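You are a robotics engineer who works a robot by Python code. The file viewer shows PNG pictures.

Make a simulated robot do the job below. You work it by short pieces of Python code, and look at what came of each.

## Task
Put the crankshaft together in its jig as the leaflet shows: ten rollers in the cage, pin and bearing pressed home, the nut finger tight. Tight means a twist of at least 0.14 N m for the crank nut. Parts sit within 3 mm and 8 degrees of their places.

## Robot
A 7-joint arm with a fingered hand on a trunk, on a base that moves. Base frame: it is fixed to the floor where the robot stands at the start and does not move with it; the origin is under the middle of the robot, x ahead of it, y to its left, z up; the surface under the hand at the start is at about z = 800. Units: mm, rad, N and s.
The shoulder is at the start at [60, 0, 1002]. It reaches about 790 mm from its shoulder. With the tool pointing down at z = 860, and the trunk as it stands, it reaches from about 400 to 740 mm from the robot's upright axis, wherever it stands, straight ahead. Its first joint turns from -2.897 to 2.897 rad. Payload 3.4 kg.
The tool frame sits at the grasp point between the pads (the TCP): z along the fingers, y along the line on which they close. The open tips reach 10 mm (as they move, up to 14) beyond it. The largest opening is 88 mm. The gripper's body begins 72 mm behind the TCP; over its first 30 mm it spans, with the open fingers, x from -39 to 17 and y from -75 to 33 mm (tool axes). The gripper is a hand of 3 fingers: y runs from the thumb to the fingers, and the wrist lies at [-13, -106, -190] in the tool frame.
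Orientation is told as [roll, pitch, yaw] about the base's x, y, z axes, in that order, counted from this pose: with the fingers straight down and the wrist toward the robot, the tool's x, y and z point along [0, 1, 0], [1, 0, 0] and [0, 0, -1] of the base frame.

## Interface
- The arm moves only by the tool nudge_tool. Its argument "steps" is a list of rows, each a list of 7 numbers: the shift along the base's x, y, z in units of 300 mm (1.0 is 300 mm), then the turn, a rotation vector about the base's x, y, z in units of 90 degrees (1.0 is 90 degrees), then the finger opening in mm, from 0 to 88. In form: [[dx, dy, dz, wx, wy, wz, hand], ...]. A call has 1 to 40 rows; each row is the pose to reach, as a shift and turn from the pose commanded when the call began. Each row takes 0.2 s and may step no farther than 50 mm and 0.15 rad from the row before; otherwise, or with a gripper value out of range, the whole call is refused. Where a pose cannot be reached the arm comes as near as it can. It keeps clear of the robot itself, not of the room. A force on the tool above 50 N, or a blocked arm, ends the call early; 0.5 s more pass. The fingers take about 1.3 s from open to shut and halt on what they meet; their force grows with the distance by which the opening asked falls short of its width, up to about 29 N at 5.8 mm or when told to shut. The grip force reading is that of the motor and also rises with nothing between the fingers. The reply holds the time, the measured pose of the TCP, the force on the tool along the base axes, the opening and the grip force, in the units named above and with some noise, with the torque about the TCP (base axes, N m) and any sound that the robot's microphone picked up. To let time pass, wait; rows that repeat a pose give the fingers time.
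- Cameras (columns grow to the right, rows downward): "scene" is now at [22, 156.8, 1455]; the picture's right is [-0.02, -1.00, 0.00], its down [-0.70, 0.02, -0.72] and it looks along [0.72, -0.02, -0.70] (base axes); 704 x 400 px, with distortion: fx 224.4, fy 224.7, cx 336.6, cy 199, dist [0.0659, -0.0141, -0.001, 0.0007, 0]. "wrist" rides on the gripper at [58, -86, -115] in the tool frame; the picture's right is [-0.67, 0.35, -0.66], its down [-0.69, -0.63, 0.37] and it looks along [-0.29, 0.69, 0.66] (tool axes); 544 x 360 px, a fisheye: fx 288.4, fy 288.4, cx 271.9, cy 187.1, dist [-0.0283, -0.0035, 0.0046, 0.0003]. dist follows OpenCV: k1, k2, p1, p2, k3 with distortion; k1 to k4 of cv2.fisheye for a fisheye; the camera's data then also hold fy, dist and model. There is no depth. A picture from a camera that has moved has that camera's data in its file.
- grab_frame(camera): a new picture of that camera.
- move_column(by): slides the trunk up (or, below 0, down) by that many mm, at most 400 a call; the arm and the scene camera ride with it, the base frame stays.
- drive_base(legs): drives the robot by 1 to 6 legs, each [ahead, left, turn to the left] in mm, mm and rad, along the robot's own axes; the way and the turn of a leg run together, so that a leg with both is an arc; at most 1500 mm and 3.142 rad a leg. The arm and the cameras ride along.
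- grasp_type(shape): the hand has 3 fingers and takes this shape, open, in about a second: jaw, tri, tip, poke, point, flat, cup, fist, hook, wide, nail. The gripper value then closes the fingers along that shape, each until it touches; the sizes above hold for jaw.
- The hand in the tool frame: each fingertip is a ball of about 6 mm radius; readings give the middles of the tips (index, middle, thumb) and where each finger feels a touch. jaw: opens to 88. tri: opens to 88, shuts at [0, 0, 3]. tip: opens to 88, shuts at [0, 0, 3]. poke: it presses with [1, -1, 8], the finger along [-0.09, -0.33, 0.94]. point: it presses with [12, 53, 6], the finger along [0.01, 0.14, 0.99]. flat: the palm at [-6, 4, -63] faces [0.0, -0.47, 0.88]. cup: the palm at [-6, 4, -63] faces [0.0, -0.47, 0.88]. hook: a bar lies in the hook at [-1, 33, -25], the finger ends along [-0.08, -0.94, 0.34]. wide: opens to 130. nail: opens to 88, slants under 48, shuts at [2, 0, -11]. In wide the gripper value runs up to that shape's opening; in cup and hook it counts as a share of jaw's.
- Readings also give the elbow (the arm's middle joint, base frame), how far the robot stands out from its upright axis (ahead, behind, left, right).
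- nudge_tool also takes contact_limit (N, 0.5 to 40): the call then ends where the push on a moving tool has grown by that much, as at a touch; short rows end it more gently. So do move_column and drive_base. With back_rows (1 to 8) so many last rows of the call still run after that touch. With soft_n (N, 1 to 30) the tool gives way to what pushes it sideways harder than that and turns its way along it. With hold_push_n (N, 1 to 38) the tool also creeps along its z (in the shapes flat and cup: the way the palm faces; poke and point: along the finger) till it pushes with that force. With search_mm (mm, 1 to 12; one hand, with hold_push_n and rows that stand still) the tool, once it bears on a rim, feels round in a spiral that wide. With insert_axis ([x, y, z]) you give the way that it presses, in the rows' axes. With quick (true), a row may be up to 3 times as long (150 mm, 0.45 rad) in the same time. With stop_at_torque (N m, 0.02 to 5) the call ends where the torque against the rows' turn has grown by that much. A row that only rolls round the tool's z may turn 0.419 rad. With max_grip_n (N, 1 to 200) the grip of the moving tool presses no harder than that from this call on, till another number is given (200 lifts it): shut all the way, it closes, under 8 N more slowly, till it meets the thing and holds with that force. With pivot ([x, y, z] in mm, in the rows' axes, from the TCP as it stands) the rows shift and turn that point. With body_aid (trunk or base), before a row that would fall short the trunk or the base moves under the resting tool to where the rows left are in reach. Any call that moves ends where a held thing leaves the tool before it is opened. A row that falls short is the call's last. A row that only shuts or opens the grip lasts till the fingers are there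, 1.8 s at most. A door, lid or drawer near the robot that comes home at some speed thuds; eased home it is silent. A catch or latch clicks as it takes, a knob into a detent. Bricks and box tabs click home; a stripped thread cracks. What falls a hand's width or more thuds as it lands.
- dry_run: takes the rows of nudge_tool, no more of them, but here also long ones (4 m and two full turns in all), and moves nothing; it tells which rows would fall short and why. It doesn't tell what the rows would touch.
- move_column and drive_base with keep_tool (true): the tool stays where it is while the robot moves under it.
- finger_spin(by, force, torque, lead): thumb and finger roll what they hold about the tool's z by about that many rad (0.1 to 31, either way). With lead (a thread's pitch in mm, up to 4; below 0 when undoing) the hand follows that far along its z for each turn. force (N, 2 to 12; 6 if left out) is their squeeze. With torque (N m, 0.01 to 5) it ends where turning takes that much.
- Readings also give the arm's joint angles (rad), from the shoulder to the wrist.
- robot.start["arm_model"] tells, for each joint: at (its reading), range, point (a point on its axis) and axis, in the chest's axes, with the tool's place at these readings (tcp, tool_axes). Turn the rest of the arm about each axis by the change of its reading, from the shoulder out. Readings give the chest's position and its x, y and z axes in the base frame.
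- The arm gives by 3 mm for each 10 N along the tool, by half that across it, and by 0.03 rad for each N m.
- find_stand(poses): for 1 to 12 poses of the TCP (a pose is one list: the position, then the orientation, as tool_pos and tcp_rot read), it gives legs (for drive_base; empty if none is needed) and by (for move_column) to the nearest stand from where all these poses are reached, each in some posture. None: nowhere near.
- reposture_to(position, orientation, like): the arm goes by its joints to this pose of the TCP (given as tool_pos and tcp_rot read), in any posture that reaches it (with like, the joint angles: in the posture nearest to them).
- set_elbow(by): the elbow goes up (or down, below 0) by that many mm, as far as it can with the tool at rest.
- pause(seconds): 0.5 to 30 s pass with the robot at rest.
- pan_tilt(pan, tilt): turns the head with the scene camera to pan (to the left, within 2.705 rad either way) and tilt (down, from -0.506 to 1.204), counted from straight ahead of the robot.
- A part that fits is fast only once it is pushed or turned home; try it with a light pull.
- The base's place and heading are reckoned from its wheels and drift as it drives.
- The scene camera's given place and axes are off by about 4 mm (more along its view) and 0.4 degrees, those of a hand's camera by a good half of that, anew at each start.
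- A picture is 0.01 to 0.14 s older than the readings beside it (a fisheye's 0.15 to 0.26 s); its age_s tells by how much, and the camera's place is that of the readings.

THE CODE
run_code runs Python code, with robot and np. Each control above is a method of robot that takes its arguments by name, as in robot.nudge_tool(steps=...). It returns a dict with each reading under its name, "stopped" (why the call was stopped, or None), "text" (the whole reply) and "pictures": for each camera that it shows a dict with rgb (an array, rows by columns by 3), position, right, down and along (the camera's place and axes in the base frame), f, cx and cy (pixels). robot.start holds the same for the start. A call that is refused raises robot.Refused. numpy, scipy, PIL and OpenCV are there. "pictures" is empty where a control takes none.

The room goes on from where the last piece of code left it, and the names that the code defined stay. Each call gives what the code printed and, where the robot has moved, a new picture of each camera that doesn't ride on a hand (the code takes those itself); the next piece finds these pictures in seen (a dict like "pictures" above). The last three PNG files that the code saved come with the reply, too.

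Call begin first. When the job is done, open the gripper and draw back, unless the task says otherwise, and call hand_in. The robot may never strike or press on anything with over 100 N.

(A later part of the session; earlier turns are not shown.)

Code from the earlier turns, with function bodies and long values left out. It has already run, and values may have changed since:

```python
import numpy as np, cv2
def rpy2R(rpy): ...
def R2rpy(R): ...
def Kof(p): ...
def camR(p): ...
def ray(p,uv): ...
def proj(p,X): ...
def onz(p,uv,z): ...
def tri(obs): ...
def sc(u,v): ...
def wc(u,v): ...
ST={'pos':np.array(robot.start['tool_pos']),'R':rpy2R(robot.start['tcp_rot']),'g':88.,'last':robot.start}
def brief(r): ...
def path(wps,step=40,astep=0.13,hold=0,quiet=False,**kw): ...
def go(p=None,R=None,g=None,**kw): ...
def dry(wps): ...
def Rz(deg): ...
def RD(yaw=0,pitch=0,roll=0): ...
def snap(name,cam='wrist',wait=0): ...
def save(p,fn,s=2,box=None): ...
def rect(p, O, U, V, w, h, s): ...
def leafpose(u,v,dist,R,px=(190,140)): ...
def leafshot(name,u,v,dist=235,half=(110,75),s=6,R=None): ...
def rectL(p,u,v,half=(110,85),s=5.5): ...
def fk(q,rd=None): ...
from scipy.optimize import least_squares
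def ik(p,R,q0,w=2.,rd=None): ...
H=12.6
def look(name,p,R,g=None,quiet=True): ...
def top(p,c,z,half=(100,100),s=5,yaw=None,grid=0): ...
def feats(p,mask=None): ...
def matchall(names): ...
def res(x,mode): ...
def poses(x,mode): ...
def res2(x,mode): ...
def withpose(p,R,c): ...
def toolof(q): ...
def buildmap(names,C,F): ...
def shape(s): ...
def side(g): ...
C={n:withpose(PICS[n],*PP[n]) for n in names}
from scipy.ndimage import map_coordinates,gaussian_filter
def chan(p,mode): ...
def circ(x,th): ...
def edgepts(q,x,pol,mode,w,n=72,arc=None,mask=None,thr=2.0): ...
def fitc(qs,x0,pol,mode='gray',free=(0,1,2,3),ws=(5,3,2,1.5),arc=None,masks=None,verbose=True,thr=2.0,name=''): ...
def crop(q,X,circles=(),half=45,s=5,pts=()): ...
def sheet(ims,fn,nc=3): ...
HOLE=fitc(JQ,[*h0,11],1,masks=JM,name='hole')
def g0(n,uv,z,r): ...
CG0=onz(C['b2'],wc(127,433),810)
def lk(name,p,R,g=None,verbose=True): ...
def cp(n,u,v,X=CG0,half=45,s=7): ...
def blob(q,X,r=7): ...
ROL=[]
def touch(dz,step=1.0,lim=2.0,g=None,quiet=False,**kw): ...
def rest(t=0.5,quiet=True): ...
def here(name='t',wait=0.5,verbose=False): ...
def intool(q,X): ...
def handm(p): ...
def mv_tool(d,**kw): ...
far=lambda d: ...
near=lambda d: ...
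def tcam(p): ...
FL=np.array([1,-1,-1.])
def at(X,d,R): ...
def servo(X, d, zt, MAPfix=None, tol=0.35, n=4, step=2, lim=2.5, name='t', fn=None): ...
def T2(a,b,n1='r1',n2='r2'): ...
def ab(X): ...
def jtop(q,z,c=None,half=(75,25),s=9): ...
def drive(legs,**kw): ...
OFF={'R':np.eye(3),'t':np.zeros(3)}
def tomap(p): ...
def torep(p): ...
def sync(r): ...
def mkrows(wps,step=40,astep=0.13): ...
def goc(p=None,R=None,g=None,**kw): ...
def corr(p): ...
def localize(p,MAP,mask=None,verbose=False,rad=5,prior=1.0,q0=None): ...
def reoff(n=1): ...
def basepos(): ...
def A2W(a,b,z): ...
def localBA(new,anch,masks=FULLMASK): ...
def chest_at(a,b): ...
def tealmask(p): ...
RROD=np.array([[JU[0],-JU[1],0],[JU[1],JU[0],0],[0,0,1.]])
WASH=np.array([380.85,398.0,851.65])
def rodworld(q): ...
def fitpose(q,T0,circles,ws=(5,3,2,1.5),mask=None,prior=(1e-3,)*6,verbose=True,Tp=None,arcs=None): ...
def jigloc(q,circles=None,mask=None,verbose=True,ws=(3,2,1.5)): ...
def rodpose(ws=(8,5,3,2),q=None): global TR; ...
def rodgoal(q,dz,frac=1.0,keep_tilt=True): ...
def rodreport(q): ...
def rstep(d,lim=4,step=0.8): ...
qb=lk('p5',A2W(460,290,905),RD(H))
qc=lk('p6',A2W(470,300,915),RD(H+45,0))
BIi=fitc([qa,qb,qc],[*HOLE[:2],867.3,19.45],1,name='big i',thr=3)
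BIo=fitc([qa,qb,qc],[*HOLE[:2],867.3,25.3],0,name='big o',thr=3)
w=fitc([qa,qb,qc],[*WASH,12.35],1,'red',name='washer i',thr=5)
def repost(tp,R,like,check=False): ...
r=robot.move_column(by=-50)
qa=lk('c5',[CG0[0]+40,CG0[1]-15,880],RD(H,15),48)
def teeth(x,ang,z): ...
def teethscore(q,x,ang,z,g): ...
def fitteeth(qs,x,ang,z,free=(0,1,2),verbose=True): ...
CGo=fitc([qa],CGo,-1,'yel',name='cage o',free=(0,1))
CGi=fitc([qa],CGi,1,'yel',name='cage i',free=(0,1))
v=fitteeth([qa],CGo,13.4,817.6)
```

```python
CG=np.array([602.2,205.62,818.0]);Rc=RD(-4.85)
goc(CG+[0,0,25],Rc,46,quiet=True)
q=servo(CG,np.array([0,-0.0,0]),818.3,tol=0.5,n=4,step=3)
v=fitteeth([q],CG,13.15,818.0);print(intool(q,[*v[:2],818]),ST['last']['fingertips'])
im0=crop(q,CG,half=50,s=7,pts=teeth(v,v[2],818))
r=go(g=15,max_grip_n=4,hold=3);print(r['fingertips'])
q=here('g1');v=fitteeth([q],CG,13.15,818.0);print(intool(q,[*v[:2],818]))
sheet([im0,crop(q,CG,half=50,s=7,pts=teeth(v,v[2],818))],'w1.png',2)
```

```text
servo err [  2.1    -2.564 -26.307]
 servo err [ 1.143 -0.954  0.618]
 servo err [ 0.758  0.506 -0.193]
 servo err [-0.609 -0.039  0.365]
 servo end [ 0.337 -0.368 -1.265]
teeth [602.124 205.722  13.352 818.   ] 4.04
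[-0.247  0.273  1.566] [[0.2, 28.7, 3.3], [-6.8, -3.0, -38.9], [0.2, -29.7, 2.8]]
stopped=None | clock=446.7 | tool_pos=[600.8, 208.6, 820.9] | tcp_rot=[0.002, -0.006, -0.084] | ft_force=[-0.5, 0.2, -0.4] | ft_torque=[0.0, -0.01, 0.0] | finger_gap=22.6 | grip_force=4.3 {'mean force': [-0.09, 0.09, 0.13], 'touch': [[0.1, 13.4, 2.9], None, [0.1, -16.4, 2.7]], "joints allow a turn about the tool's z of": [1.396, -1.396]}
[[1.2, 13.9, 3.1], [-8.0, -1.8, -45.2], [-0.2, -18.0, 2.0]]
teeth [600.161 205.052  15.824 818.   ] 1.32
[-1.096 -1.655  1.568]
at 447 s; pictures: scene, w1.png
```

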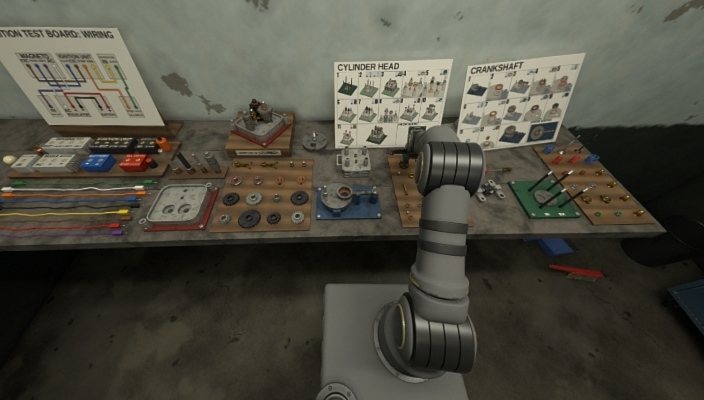

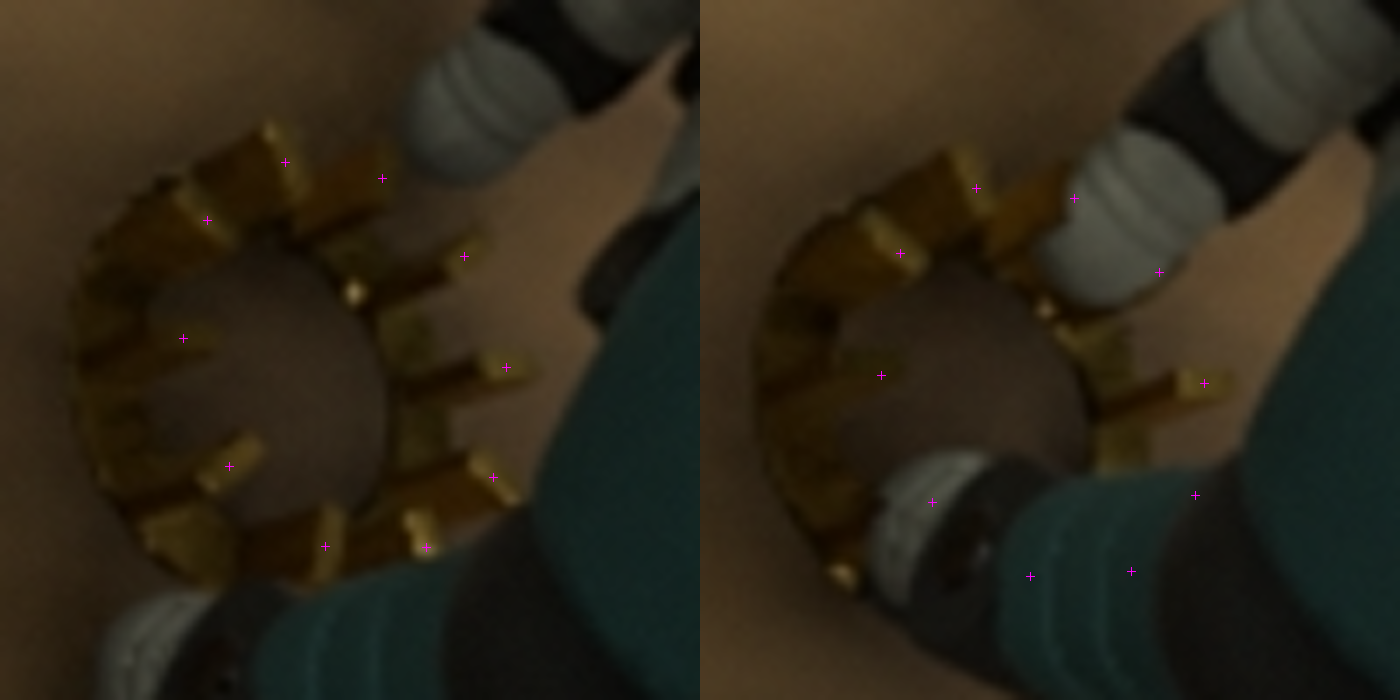

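```python
t1=tcam(q);z0=toolof(q)[0][2]
r=go(ST['pos']+[0,0,6],step=2)
q2=here('g2');t2=tcam(q2)
# cage frame: origin at the bottom centre
CAGEC=[(0,0,1.0,18.8,-1,'yel',3,lambda d:abs(d)<100),(0,0,1.8,12.9,1,'yel',3,lambda d:abs(d)>80)]
def bright(im,k=2.0):return np.clip(im.astype(float)*k,0,255).astype(np.uint8)
ims=[]
for t in(t1,t2):
    T,o=fitpose(t,(Rz(90),[0,2,805.2-z0]),CAGEC,mask=tealmask(t),prior=(0.05,0.05,2,1,1,1))
    ims.append(bright(crop(o,[0,0,8],[c[:4] for c in CAGEC],half=50,s=7,pts=teeth([0,0],18,12.8))))
sheet(ims,'w1.png',2)
```

```text
stopped=None | clock=448.2 | tool_pos=[601.8, 207.2, 825.7] | tcp_rot=[0.002, -0.007, -0.084] | ft_force=[-0.3, 0.2, -0.1] | ft_torque=[-0.01, -0.01, -0.03] | finger_gap=22.7 | grip_force=4.0 {'touch': [[0.4, 12.5, 3.3], None, [-0.1, -17.3, 2.9]], "joints allow a turn about the tool's z of": [1.396, -1.396]}
pose t [ -2.29    2.289 -14.397] rot deg [ 0.001 -0.025 90.   ] [7, 19] 0.35
pose t [ -1.752   2.541 -14.401] rot deg [ 0.039 -0.014 90.   ] [11, 19] 0.22
at 449 s; pictures: scene, w1.png
```

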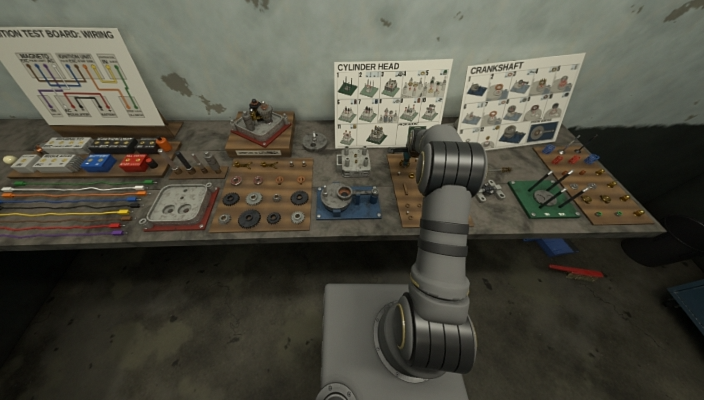

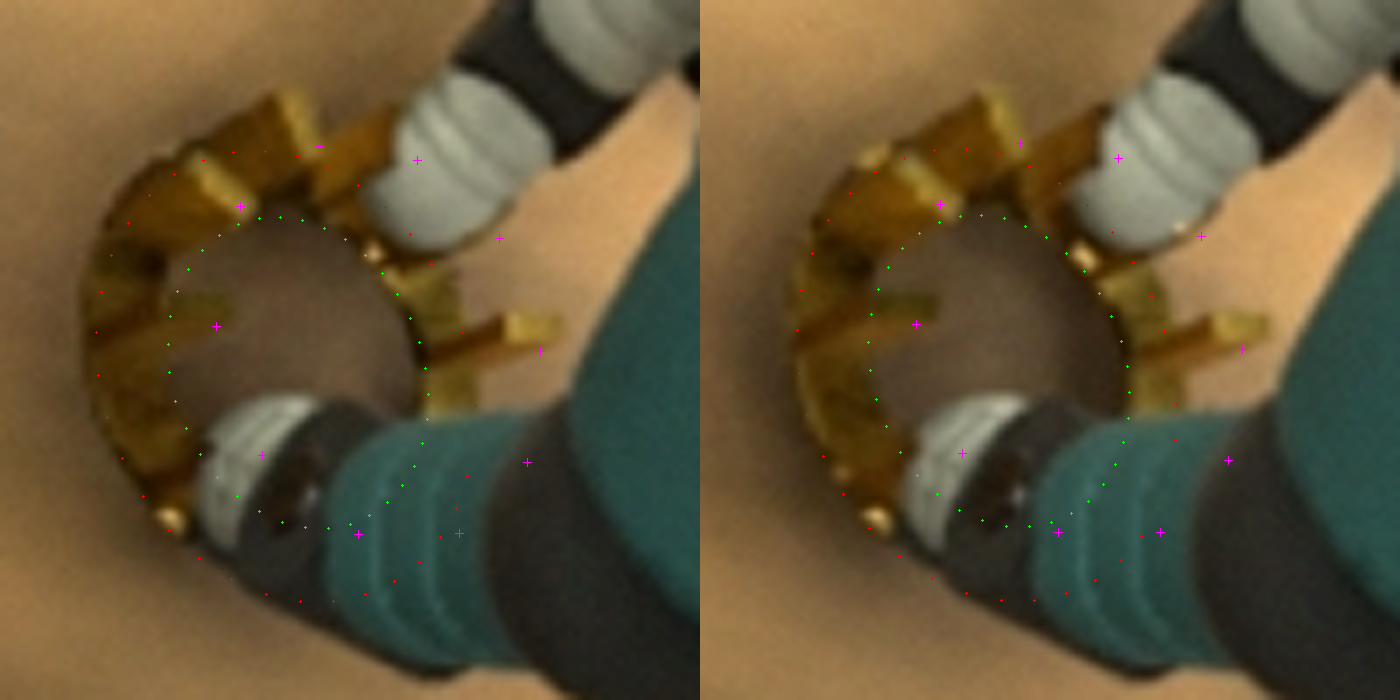

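```python
c=np.round(proj(o,np.array([0,0,8.])))
uv=(np.array([(1000,118),(925,190),(906,310),(1235,327)])-[700,0]+.5)/7-.5+c-50
P=onz(t2,uv,818.0-z0);print(P)
ang=np.degrees(np.arctan2(P[:,1]-2,P[:,0]-0.4));print(ang)
k=np.round(ang/36)*36
s=least_squares(lambda x:(P[:,:2]-np.c_[x[0]+15.85*np.cos(np.radians(k+x[2])),x[1]+15.85*np.sin(np.radians(k+x[2]))]).ravel(),[0,2,0]);print(s.x,s.fun)
cv=s.x;dC=np.array([cv[0],-cv[1],z0-805.2])
def cagewire(t,cv,zb):
    a=np.radians(cv[2]+36*np.arange(10));P=[]
    for r_ in(12.9,18.8):P+=list(np.c_[cv[0]+r_*np.cos(a),cv[1]+r_*np.sin(a),np.full(10,zb+12.8)])
    return bright(crop(t,[cv[0],cv[1],zb+8],[[cv[0],cv[1],zb,18.8],[cv[0],cv[1],zb+1.6,12.9]],half=50,s=7,pts=P),1.5)
im0=cagewire(t2,cv,-dC[2])
BC=np.array([380.9,398.05,867.3])
r=path([(np.r_[ST['pos'][:2],880],None,None),(A2W(540,200,930),None,None),(at([*BC[:2],895],dC,Rc),Rc,None)],step=15,quiet=True)
r=goc(at([*BC[:2],872],dC,Rc),step=5,quiet=True);print(r['joint angles'],r['finger_gap'])
q=here('p1',verbose=True)
a=fitc([q],[*BC,20.3],1,free=(0,1),arc=lambda d:abs(d)<80,thr=5);b=fitc([q],[*BC,25.1],-1,free=(0,1),arc=lambda d:abs(d)<80,thr=5)
print(intool(q,BC),dC)
sheet([im0,cagewire(tcam(q),cv,-dC[2]),crop(q,BC,[a,b],half=70,s=5)],'w1.png',3)
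```

```text
[[ 13.531  -7.237  -1.58 ]
 [ 15.701   2.574  -1.58 ]
 [ 12.251  11.55   -1.58 ]
 [-13.122  -7.975  -1.58 ]]
[ -35.124    2.147   38.864 -143.585]
[-0.161  1.786  2.156] [ 0.527 -0.195  0.023  0.192 -0.052 -0.028 -0.498  0.031]
[-0.965, 0.188, -0.51, 2.157, -0.843, 0.475, 1.477] 22.1
loc 547 [-1.169 -0.68   0.814  0.488 -0.264  0.535] 0.14
 [381.534 398.52  867.3    20.3  ] n 29 med 0.17
 [380.978 398.438 867.3    25.1  ] n 29 med 0.13
[-1.536  0.156 19.525] [-0.161 -1.786 14.38 ]
at 457 s; pictures: scene
```

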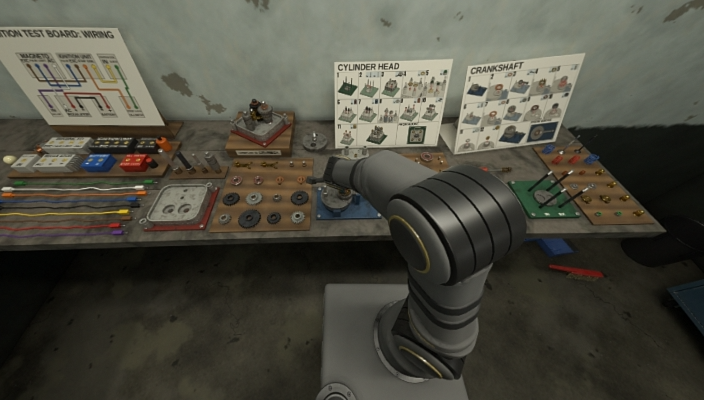

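```python
sheet([im0,cagewire(tcam(q),cv,-dC[2])],'w1.png',2);sheet([bright(crop(q,BC,[a,b],half=70,s=6),1.3)],'w2.png',1)
```

```text
at 457 s; pictures: w1.png, w2.png
```

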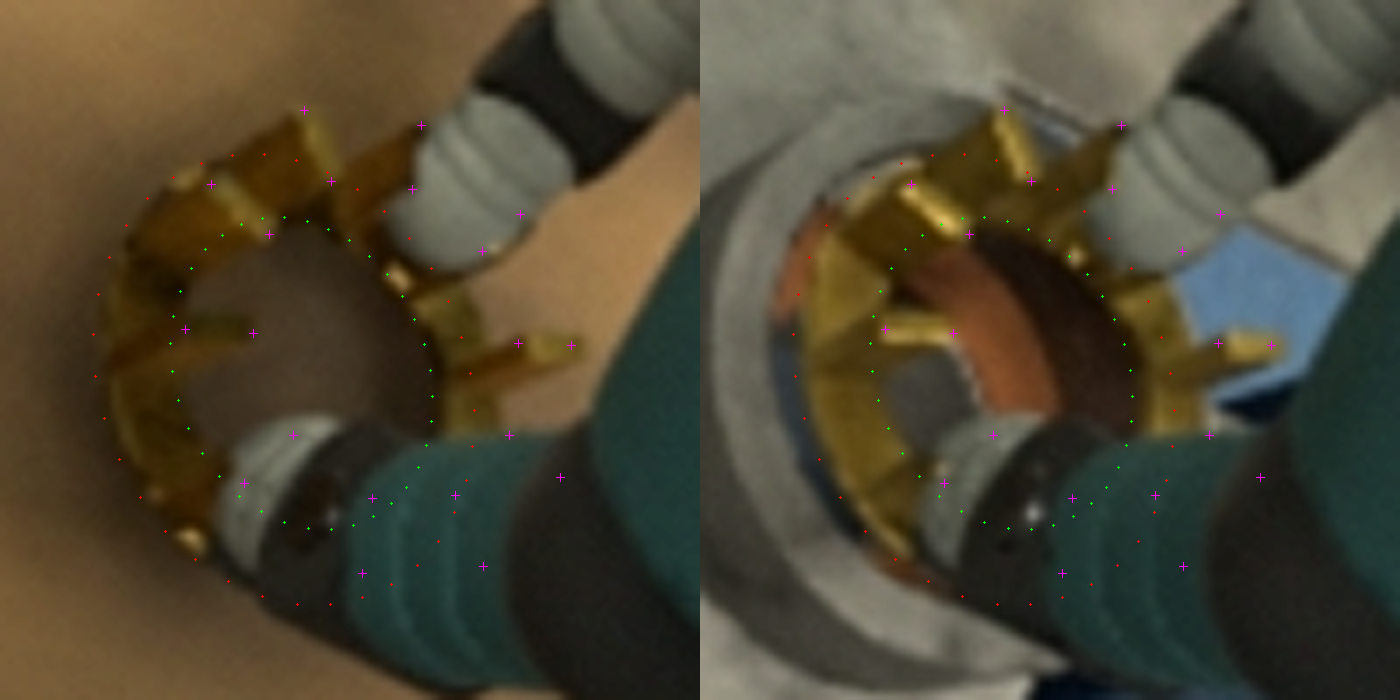

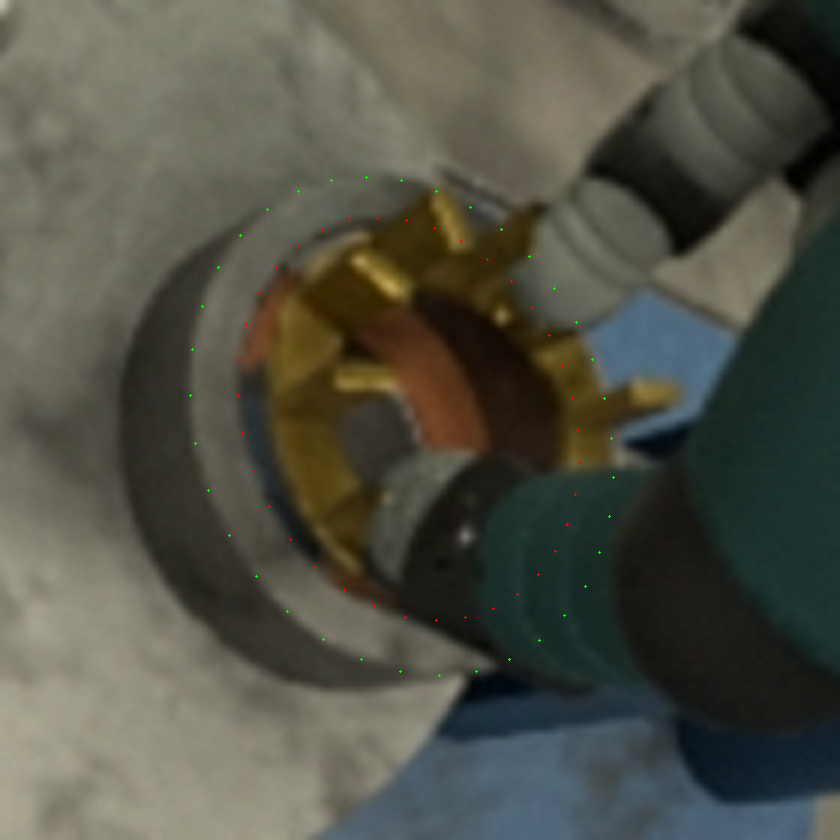

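```python
t=tcam(q);zb=-dC[2]
o1=fitc([t],[cv[0]-0.7,cv[1]-0.5,zb,18.8],-1,'yel',free=(0,1),arc=lambda d:abs(d)<75,thr=5,ws=(3,2,1.5),masks=[tealmask(t)])
o2=fitc([t],[cv[0]-0.7,cv[1]-0.5,zb,12.9],1,'yel',free=(0,1),arc=lambda d:abs(d)>110,thr=5,ws=(3,2,1.5),masks=[tealmask(t)])
o3=fitc([t],[cv[0]-0.7,cv[1]-0.5,zb+1.6,12.9],1,'yel',free=(0,1),arc=lambda d:abs(d)<70,thr=5,ws=(3,2,1.5),masks=[tealmask(t)])
# same fits on the cage standing on the board, for reference
for n in('c2','c4','c3'):
    fitc([C[n]],[*CG[:2],805.2,18.8],-1,'yel',free=(0,1),arc=lambda d:abs(d)<75,thr=2,ws=(3,2,1.5),name=n)
sheet([bright(crop(t,[cv[0],cv[1],zb+8],[o1,o2,o3],half=50,s=7),1.4),bright(crop(C['c3'],CG,[[*CG[:2],805.2,18.8],[*CG[:2],805.2,12.9]],half=35,s=10,pts=teeth(CG,13.15,818)),1.8)],'w1.png',2)
```

```text
[ -0.551   1.25  -14.38   18.8  ] n 18 med 0.18
 [ -2.589   1.027 -14.38   12.9  ] n 19 med 0.28
 [ -0.671   1.401 -12.78   12.9  ] n 7 med 0.12
c2 [603.068 205.569 805.2    18.8  ] n 24 med 0.28
c4 [603.252 206.015 805.2    18.8  ] n 23 med 0.27
c3 [603.106 204.969 805.2    18.8  ] n 21 med 0.21
at 457 s; pictures: w1.png
```

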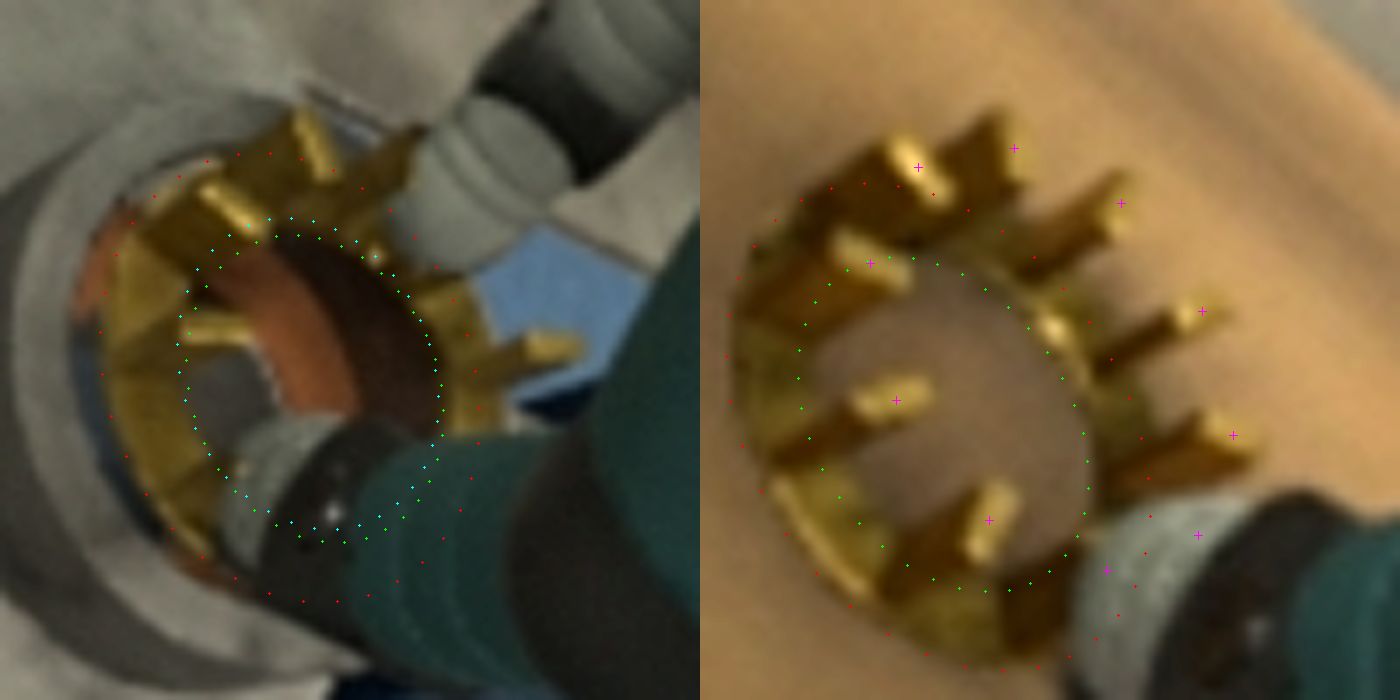

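```python
BC=np.array([381.25,398.35,867.3]);dC=np.array([-0.2,-1.7,13.8])
q=servo(BC,dC,882.8,tol=0.35,n=6)
a=fitc([q],[*BC,20.3],1,free=(0,1),arc=lambda d:abs(d)<80,thr=5,ws=(2,1.5));b=fitc([q],[*BC,25.1],-1,free=(0,1),arc=lambda d:abs(d)<80,thr=5,ws=(2,1.5))
r=touch(8,0.7,1.6)
q=here('p1');t,R=toolof(q);print(t,BC-(t+R@dC),ST['last']['mean force'],ST['last']['touch'])
sheet([cagewire(tcam(q),cv,-14.4),bright(crop(q,BC,[[*BC,20.3],[*BC,25.1]],half=70,s=5),1.3)],'w1.png',2)
```

```text
servo err [ 2.141 -1.186 -4.176]
 servo err [-0.579 -0.287 -0.725]
 servo err [-0.274  0.027 -0.273]
 [381.653 398.334 867.3    20.3  ] n 30 med 0.19
 [381.113 398.407 867.3    25.1  ] n 28 med 0.26
stopped=stopped in row 10: the force on the tool changed by as much as was asked; the commanded pose now lies on the row's line, as far along as the tool got | clock=462.0 | tool_pos=[380.5, 401.6, 876.8] | tcp_rot=[0.002, -0.007, -0.084] | ft_force=[0.8, -1.2, 0.1] | ft_torque=[-0.01, -0.02, -0.02] | finger_gap=18.0 | grip_force=3.2 {'touch': [[0.2, 13.3, 4.4], None, [0.2, -16.4, 2.5]], "joints allow a turn about the tool's z of": [2.793, -0.349], 'stopped in row 10': "the force on the tool changed by as much as was asked; the commanded pose now lies on the row's line, as far along as the tool got"}
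stopped=stopped in row 10: the force on the tool changed by as much as was asked; the commanded pose now lies on the row's line, as far along as the tool got | clock=462.0 | tool_pos=[380.5, 401.6, 876.8] | tcp_rot=[0.002, -0.007, -0.084] | ft_force=[0.8, -1.2, 0.1] | ft_torque=[-0.01, -0.02, -0.02] | finger_gap=18.0 | grip_force=3.2 {'touch': [[0.2, 13.3, 4.4], None, [0.2, -16.4, 2.5]], "joints allow a turn about the tool's z of": [2.793, -0.349], 'stopped in row 10': "the force on the tool changed by as much as was asked; the commanded pose now lies on the row's line, as far along as the tool got"}
[381.284 399.42  876.887] [ 1.575 -1.007  4.225] [0.52, -1.49, 0.31] [[0.8, 13.1, 4.4], None, [-0.7, -15.2, 1.9]]
at 463 s; pictures: scene, w1.png
```

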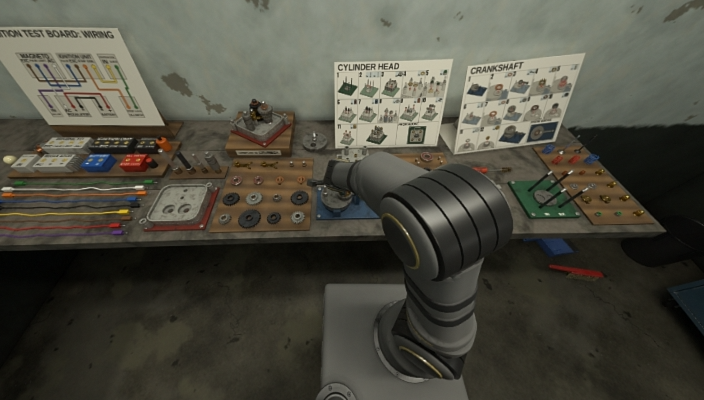

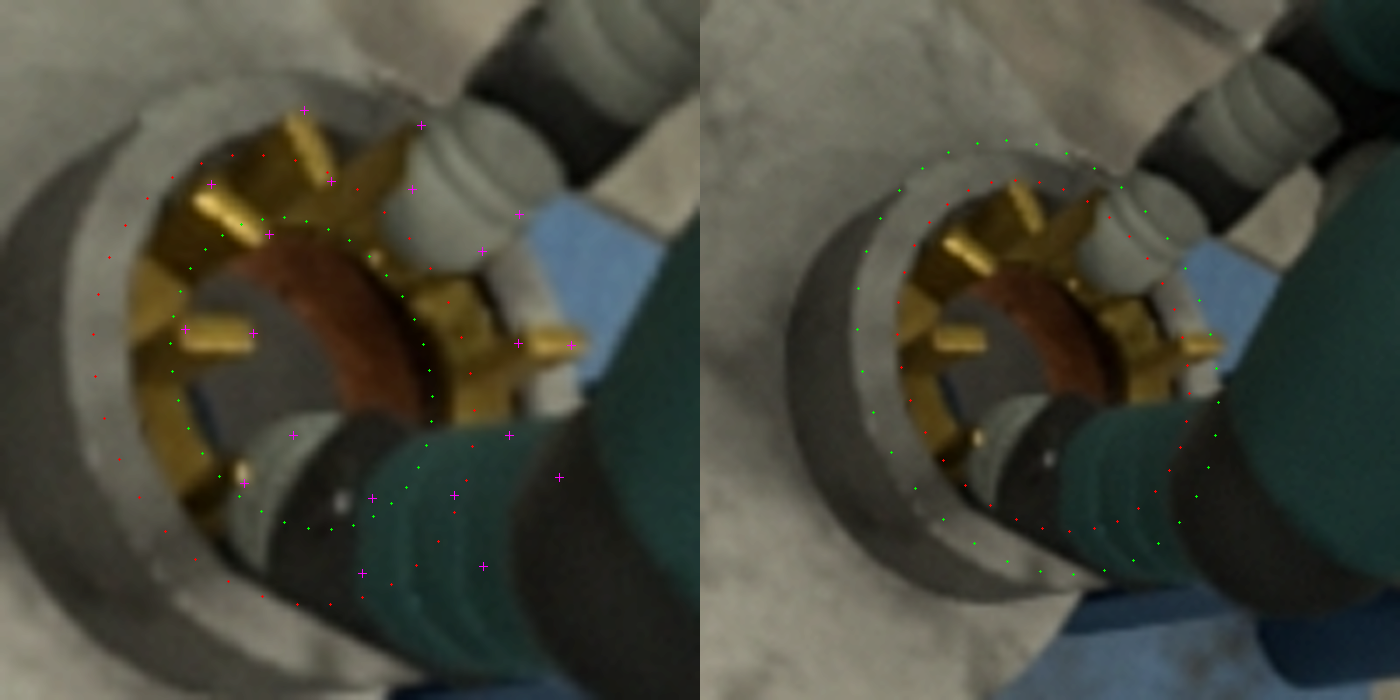

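```python
q=servo(BC,dC,877.3,tol=0.5,n=4,lim=3)
print(ST['last']['mean force'])
r=go(g=44,hold=2)
r=go(ST['pos']+[0,0,20],step=4,quiet=True)
qa=lk('p4',A2W(505,270,930),RD(H,15));qb=lk('p5',A2W(470,290,905),RD(H))
BIi=fitc([qa,qb],[*BC,20.3],1,name='big i',thr=3,free=(0,1));BIo=fitc([qa,qb],[*BC,25.1],0,name='big o',thr=3,free=(0,1))
v=fitteeth([qa,qb],BC,15.3,864,free=(0,1,2,3))
sheet([crop(x,BIi,[BIi,BIo],half=50,s=7,pts=teeth(v,v[2],v[3])) for x in(qa,qb)],'w1.png',2)
```

```text
servo err [ 1.597 -1.049  0.497]
 servo err [-0.044  0.713  0.072]
 servo err [ 0.387  0.219 -0.601]
[0.16, 0.01, -0.12]
stopped=None | clock=466.7 | tool_pos=[381.2, 401.3, 877.1] | tcp_rot=[0.002, -0.007, -0.084] | ft_force=[-0.5, 0.4, -0.8] | ft_torque=[0.0, 0.02, -0.01] | finger_gap=44.5 | grip_force=0.0 {'mean force': [-0.13, -0.02, 0.0], "joints allow a turn about the tool's z of": [2.793, -0.349]}
loc 730 [ 0.191  0.221  2.033  0.512 -0.148  0.26 ] 0.13
loc 584 [-0.281 -0.901  1.955  0.565 -0.829  0.077] 0.14
big i [381.579 397.804 867.3    20.3  ] n 125 med 0.13
big o [381.588 397.575 867.3    25.1  ] n 135 med 0.26
teeth [381.878 397.827  12.901 863.512] 16.8
at 472 s; pictures: scene, w1.png
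```

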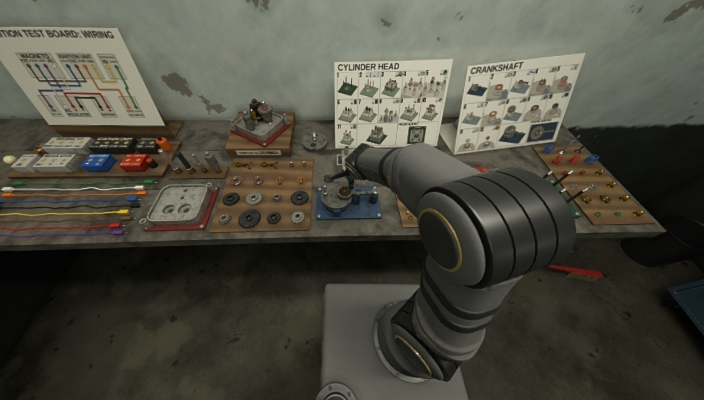

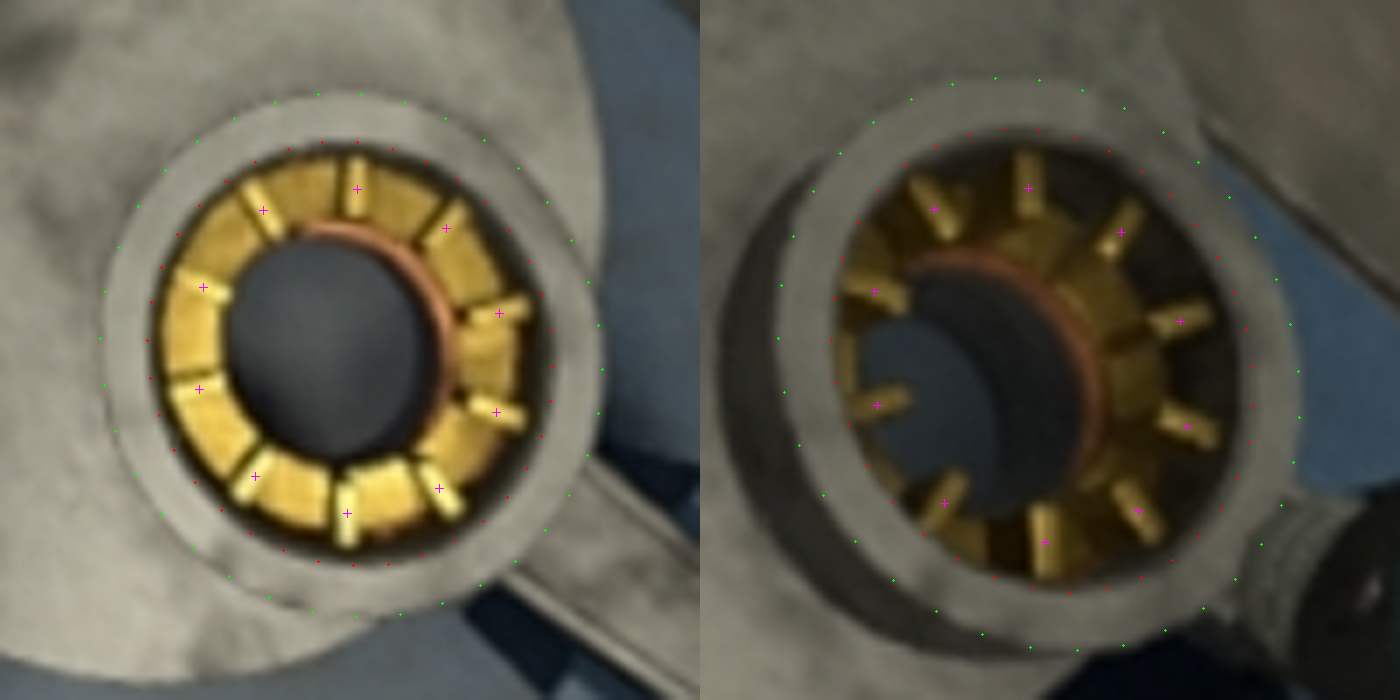

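```python
CGJ=np.array([381.85,397.8,863.7]);CGA=12.9
goc([381,398,905],RD(H),8,quiet=True)
def vis():
    q=here();return toolof(q)
def trial(d,n,**kw):
    out=[];t0,R0_=vis();rd0=tomap(ST['last']['tool_pos'])
    for i in range(n):
        dd=np.array(d,float)*(1 if i%2==0 or kw.get('_same') else -1)
        r=go(ST['pos']+dd,quiet=True,**{k:v for k,v in kw.items() if k[0]!='_'})
        t1,R1=vis();rd1=tomap(ST['last']['tool_pos']);out.append(np.r_[t1-t0-dd,t1-ST['pos'],rd1-t1]);t0=t1;rd0=rd1
    out=np.array(out);print(d,kw,'rms step err',np.sqrt((out[:,:3]**2).mean(0)));print(out.round(2));return out
trial((0,0,-0.4),6,_same=1);trial((0,0,-5),8,step=1);trial((0,0,-5),6,step=1,contact_limit=2);trial((0,0,0),3,hold=2);
print(ST['last']['joint angles'])
```

```text
(0, 0, -0.4) {'_same': 1} rms step err [0.352 0.468 0.485]
[[ 0.03 -0.01  0.29  2.45 -1.    0.58 -1.17  0.1   0.92]
 [-0.59  0.68 -0.84  1.85 -0.32 -0.26 -2.27 -0.17 -0.24]
 [-0.34 -0.35  0.14  1.52 -0.68 -0.11 -2.23 -0.12 -0.19]
 [-0.06  0.01  0.32  1.46 -0.67  0.21 -2.18 -0.12 -0.11]
 [ 0.45  0.76 -0.7   1.9   0.09 -0.5   0.08  0.61 -0.1 ]
 [-0.27 -0.39  0.05  1.64 -0.31 -0.44 -0.05  0.61 -0.06]]
(0, 0, -5) {'step': 1} rms step err [1.008 0.287 0.569]
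[[-0.13 -0.    0.92  1.5  -0.31  0.5   0.29  1.01 -0.3 ]
 [-1.33 -0.09 -0.45  0.17 -0.4   0.05 -0.18 -0.6  -0.05]
 [ 1.79 -0.61 -0.35  1.95 -1.01 -0.31 -0.57 -0.78  0.41]
 [-1.38 -0.05 -0.78  0.57 -1.06 -1.09 -0.89  0.27  0.89]
 [ 1.06  0.51  0.82  1.63 -0.55 -0.27 -0.15 -0.24 -0.63]
 [-0.18  0.1   0.2   1.45 -0.45 -0.07 -0.57  0.16  0.57]
 [-0.25  0.02  0.22  1.21 -0.43  0.15 -0.73 -0.06 -1.05]
 [-0.18 -0.03  0.23  1.03 -0.46  0.38 -1.04  1.17 -0.28]]
(0, 0, -5) {'step': 1, 'contact_limit': 2} rms step err [0.379 0.672 0.872]
[[-0.33  0.91  1.27  0.71  0.39  1.61  0.07  0.22 -0.31]
 [ 0.46 -0.6  -1.18  1.18 -0.21  0.43 -0.29  0.42  0.67]
 [-0.42 -0.32 -0.52  0.75 -0.53 -0.09 -0.47  0.93 -0.71]
 [-0.49  0.16 -0.33  0.26 -0.37 -0.42 -0.88 -0.22  1.62]
 [ 0.3   0.41 -0.99  0.56  0.04 -1.41 -0.18 -0.14  0.01]
 [-0.17 -1.11  0.45  0.39 -1.07 -0.96 -1.81 -0.83  0.46]]
(0, 0, 0) {'hold': 2} rms step err [0.045 0.021 0.111]
[[-0.05  0.03  0.04  0.4  -1.03 -1.   -1.82 -0.86  0.5 ]
 [-0.01 -0.   -0.13  0.39 -1.04 -1.13 -1.81 -0.85  0.63]
 [ 0.06 -0.01  0.14  0.45 -1.05 -0.99 -1.87 -0.84  0.49]]
[-0.778, 0.089, -0.414, 2.203, -0.634, 0.302, 0.92]
at 509 s; pictures: scene
```

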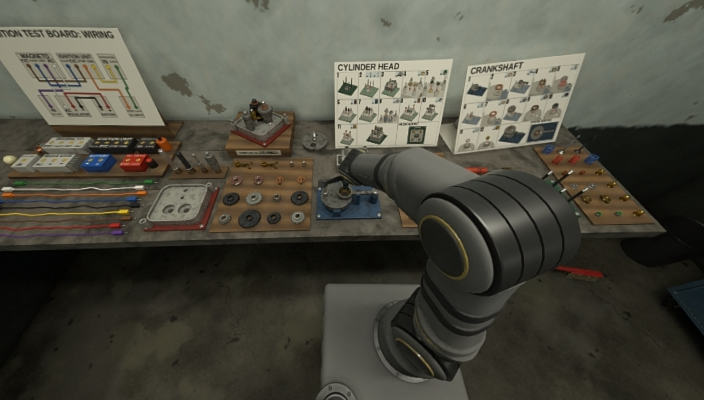

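```python
RZ=818.8
def findroller(q,X,verbose=False,ws=(4,2.5,1.5),arc=None):
    x=fitc([q],[X[0],X[1],RZ,3.3],-1,'blue',free=(0,1),thr=8,ws=ws,verbose=verbose,arc=arc,masks=[tealmask(q)]);return x
# reference radius from close views
for i,ns in((0,('c2','c3','c5')),(1,('c1','c2','c5'))):
    fitc([C[n] for n in ns],[*ROL[i][:2],819,3.4],-1,'blue',thr=8,ws=(3,2,1.5),name=f'roller {i}')
X=ROL[0];Rp=RD(H)
goc(A2W(520,150,920),Rp,18,quiet=True)
goc([X[0],X[1],850],Rp,quiet=True,step=25)
q=here('k1',verbose=True);x=findroller(q,X,True)
goc(ST['pos']+np.r_[x[:2]-toolof(q)[0][:2],-16],step=8,quiet=True)
q=here('k2',verbose=True);x2=findroller(q,x,True);print(intool(q,x2),ST['last']['fingertips'])
sheet([bright(crop(C[n],xx,[xx],half=35,s=10),1.4) for n,xx in(('k1',x),('k2',x2))],'w1.png',2)
```

```text
roller 0 [546.437 222.543 819.146   3.209] n 193 med 0.19
roller 1 [587.052 157.753 821.792   2.771] n 213 med 0.12
loc 459 [-0.063  0.439  2.578 -0.182 -0.422  0.734] 0.25
 [546.868 222.123 818.8     3.3  ] n 72 med 0.14
loc 450 [-0.242  0.461  1.903  0.168 -0.235  1.081] 0.25
 [546.822 222.357 818.8     3.3  ] n 62 med 0.17
[ 1.592 -1.72  15.897] [[1.1, 15.2, 3.0], [-8.3, -2.6, -40.1], [0.3, -16.4, 3.6]]
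at 514 s; pictures: scene, w1.png
```

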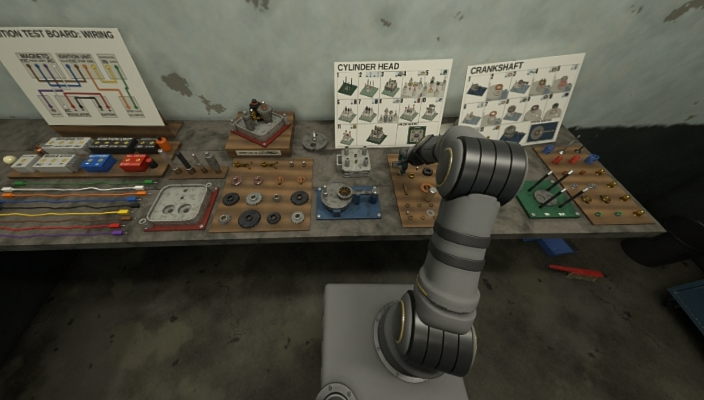

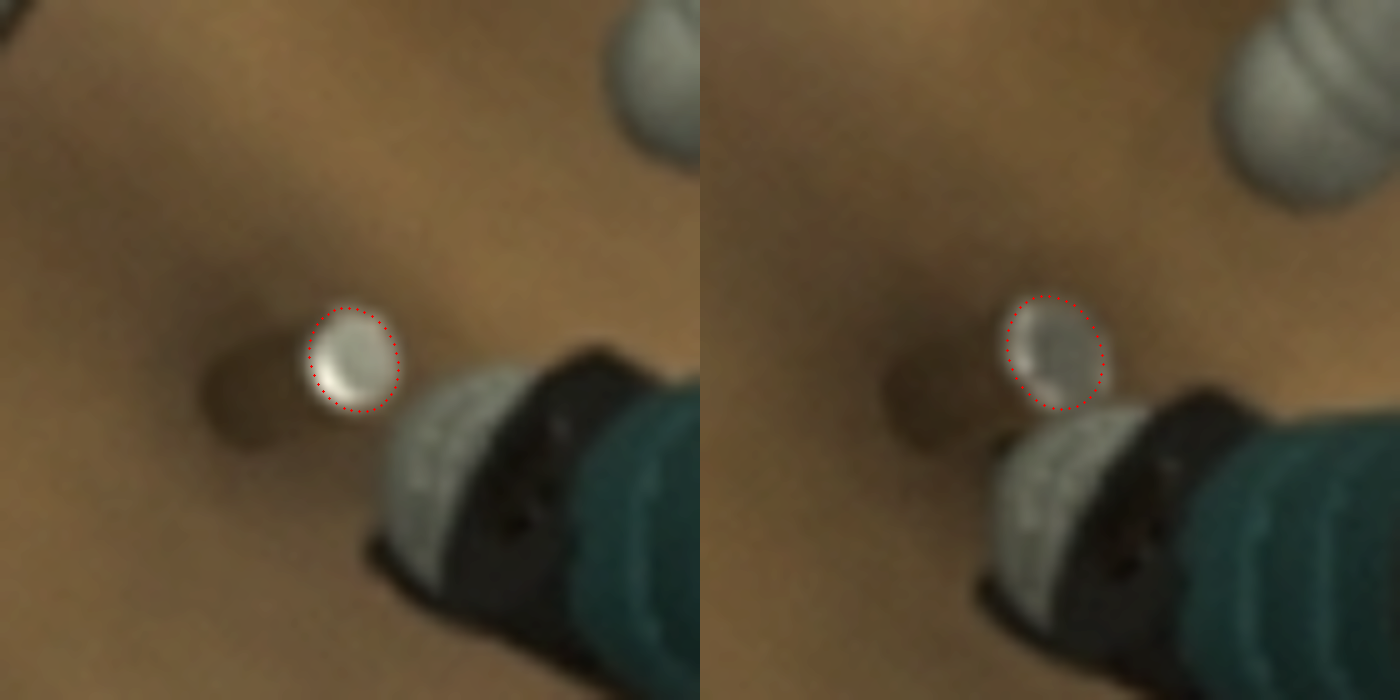

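```python
def servo2(meas,d,zt,tol=0.35,ztol=0.6,n=10,step=2,lim=None,verbose=True,name='t',axes=None):
    # meas(q)->world point; bring tool point d over it with the TCP at height zt
    hist=[]
    for i in range(n+1):
        q=here(name);X=meas(q);t,R=toolof(q);e=np.array(X[:3],float)-(t+R@d);e[2]=zt-t[2]
        if verbose:print('  err',e.round(2),end=';')
        if axes is None:ok=np.hypot(e[0],e[1])<tol
        else:ok=np.hypot((e[:2]@axes[0])/tol[0],(e[:2]@axes[1])/tol[1])<1
        if ok and abs(e[2])<ztol:
            if verbose:print(' ok')
            return q,X,e,True
        if i==n:break
        goal=ST['pos']+e
        if np.linalg.norm(e)>4:hist=[]
        hist.append(goal);m=np.mean(hist[-4:],0)
        tgt=0.5*m+0.5*goal
        if np.linalg.norm(tgt-ST['pos'])<0.9:tgt=goal
        kw={} if lim is None else dict(contact_limit=lim)
        p0=ST['pos'].copy();r=go(tgt,step=step,quiet=True,**kw)
        if r['stopped']:
            q=here(name);X=meas(q);t,R=toolof(q);e=np.array(X[:3],float)-(t+R@d);e[2]=zt-t[2];print(' stopped',e);return q,X,e,False
    if verbose:print(' not reached')
    return q,X,e,False
dR0=np.array([0.2,0.2,0.5])
q,x,e,ok=servo2(lambda q:findroller(q,x2),dR0,828,tol=1.0,ztol=2,step=4)
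q,x,e,ok=servo2(lambda q:findroller(q,x),dR0,819.8,tol=0.4,ztol=0.5)
print(ST['last']['fingertips']);qA=q;xA=x
im0=bright(crop(q,x,[x,[*x[:2],805.2,3.3]],half=35,s=10),1.6)
if ok:
    r=go(g=0,max_grip_n=3,hold=2);print(r['fingertips'])
    q=here('g1');xg=findroller(q,x,True,ws=(2.5,1.5));print(xg-xA,intool(q,xg),toolof(q)[0]-toolof(qA)[0])
    sheet([im0,bright(crop(q,x,[xg,[*x[:2],805.2,3.3]],half=35,s=10),1.6)],'w1.png',2)
```

```text
err [-2.04  0.47 -6.49];  err [ 0.45  0.55 -0.25]; ok
  err [ 0.36  0.54 -8.53];  err [ 0.03  0.91 -0.33];  err [ 0.4  -0.17  0.03];  err [-0.8   0.01  0.34];  err [ 0.33 -0.01  0.09]; ok
[[1.1, 15.2, 3.0], [-8.3, -2.6, -40.1], [0.3, -16.4, 3.6]]
stopped=None | clock=522.4 | tool_pos=[546.6, 223.9, 819.7] | tcp_rot=[0.004, 0.0, 0.223] | ft_force=[-0.1, -0.9, 0.8] | ft_torque=[0.02, -0.02, -0.03] | finger_gap=4.4 | grip_force=3.1 {'mean force': [-0.12, -0.11, 0.11], 'touch': [[1.1, 3.3, 3.6], None, [1.3, -4.0, 2.1]], "joints allow a turn about the tool's z of": [2.094, -1.571]}
[[1.1, 7.5, 3.4], [-8.2, -4.1, -42.9], [0.1, -9.5, 2.2]]
 [547.208 222.399 818.8     3.3  ] n 12 med 0.07
[ 0.149 -0.26   0.     0.   ] [-0.029  0.67   0.777] [-0.028 -0.153 -0.131]
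at 523 s; pictures: scene, w1.png
```

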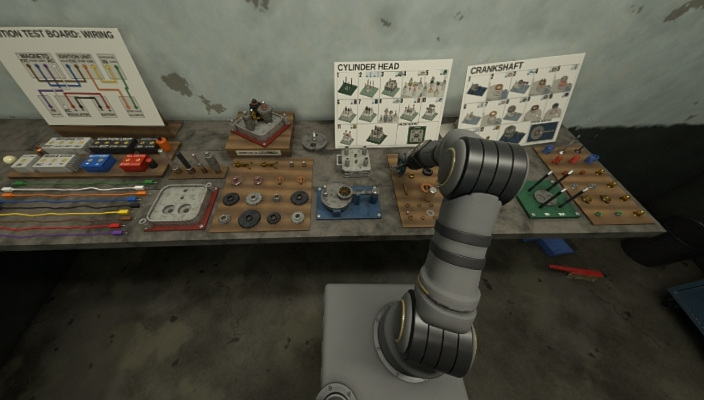

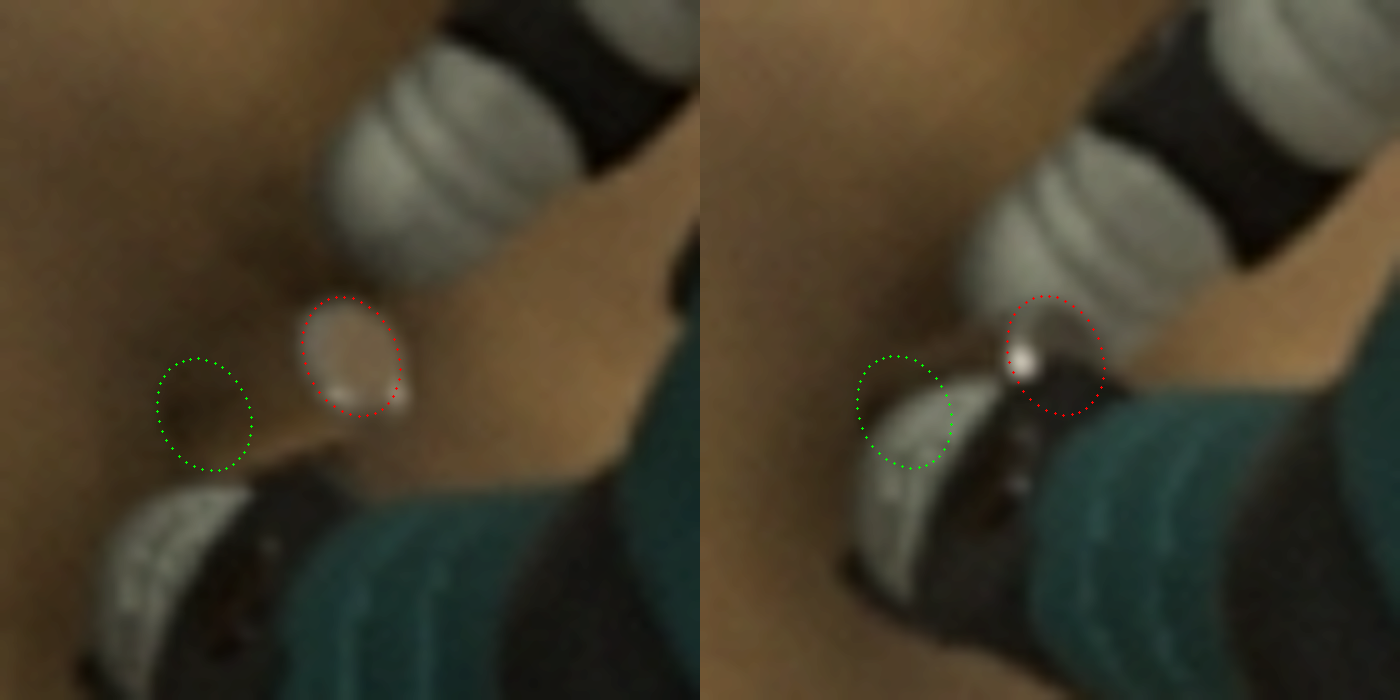

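```python
dR=intool(qA,xA);print(dR)
def rolwire(q,d=None,k=1.5,half=22,s=16):
    d=dR if d is None else d;t=tcam(q);c=d*FL
    return bright(crop(t,[0,0,-6],[[*c,3.3],[c[0],c[1],c[2]-13.0,3.3]],half=half,s=s),k)
ims=[rolwire(q,k=2)]
r=go(ST['pos']+[0,0,10],step=3,quiet=True);q=here('g2');ims.append(rolwire(q,k=2))
r=go(np.r_[ST['pos'][:2],900],step=15,quiet=True)
r=go(A2W(640,140,905),step=15,quiet=True);q=here('g3');ims.append(rolwire(q,k=1.2));print(ST['last']['touch'],ST['last']['finger_gap'])
r=path([(A2W(540,200,925),None,None),(A2W(450,318,900),None,None)],step=15,quiet=True);q=here('g4');ims.append(rolwire(q,k=1.2));print(ST['last']['touch'],ST['last']['finger_gap'])
sheet(ims,'w1.png',2)
```

```text
[0.115 0.522 0.909]
[[0.9, 4.1, 3.7], None, [1.8, -2.8, 3.0]] 2.7
[[1.3, 3.7, 3.9], None, [1.0, -2.3, 2.9]] 2.7
at 533 s; pictures: scene, w1.png
```

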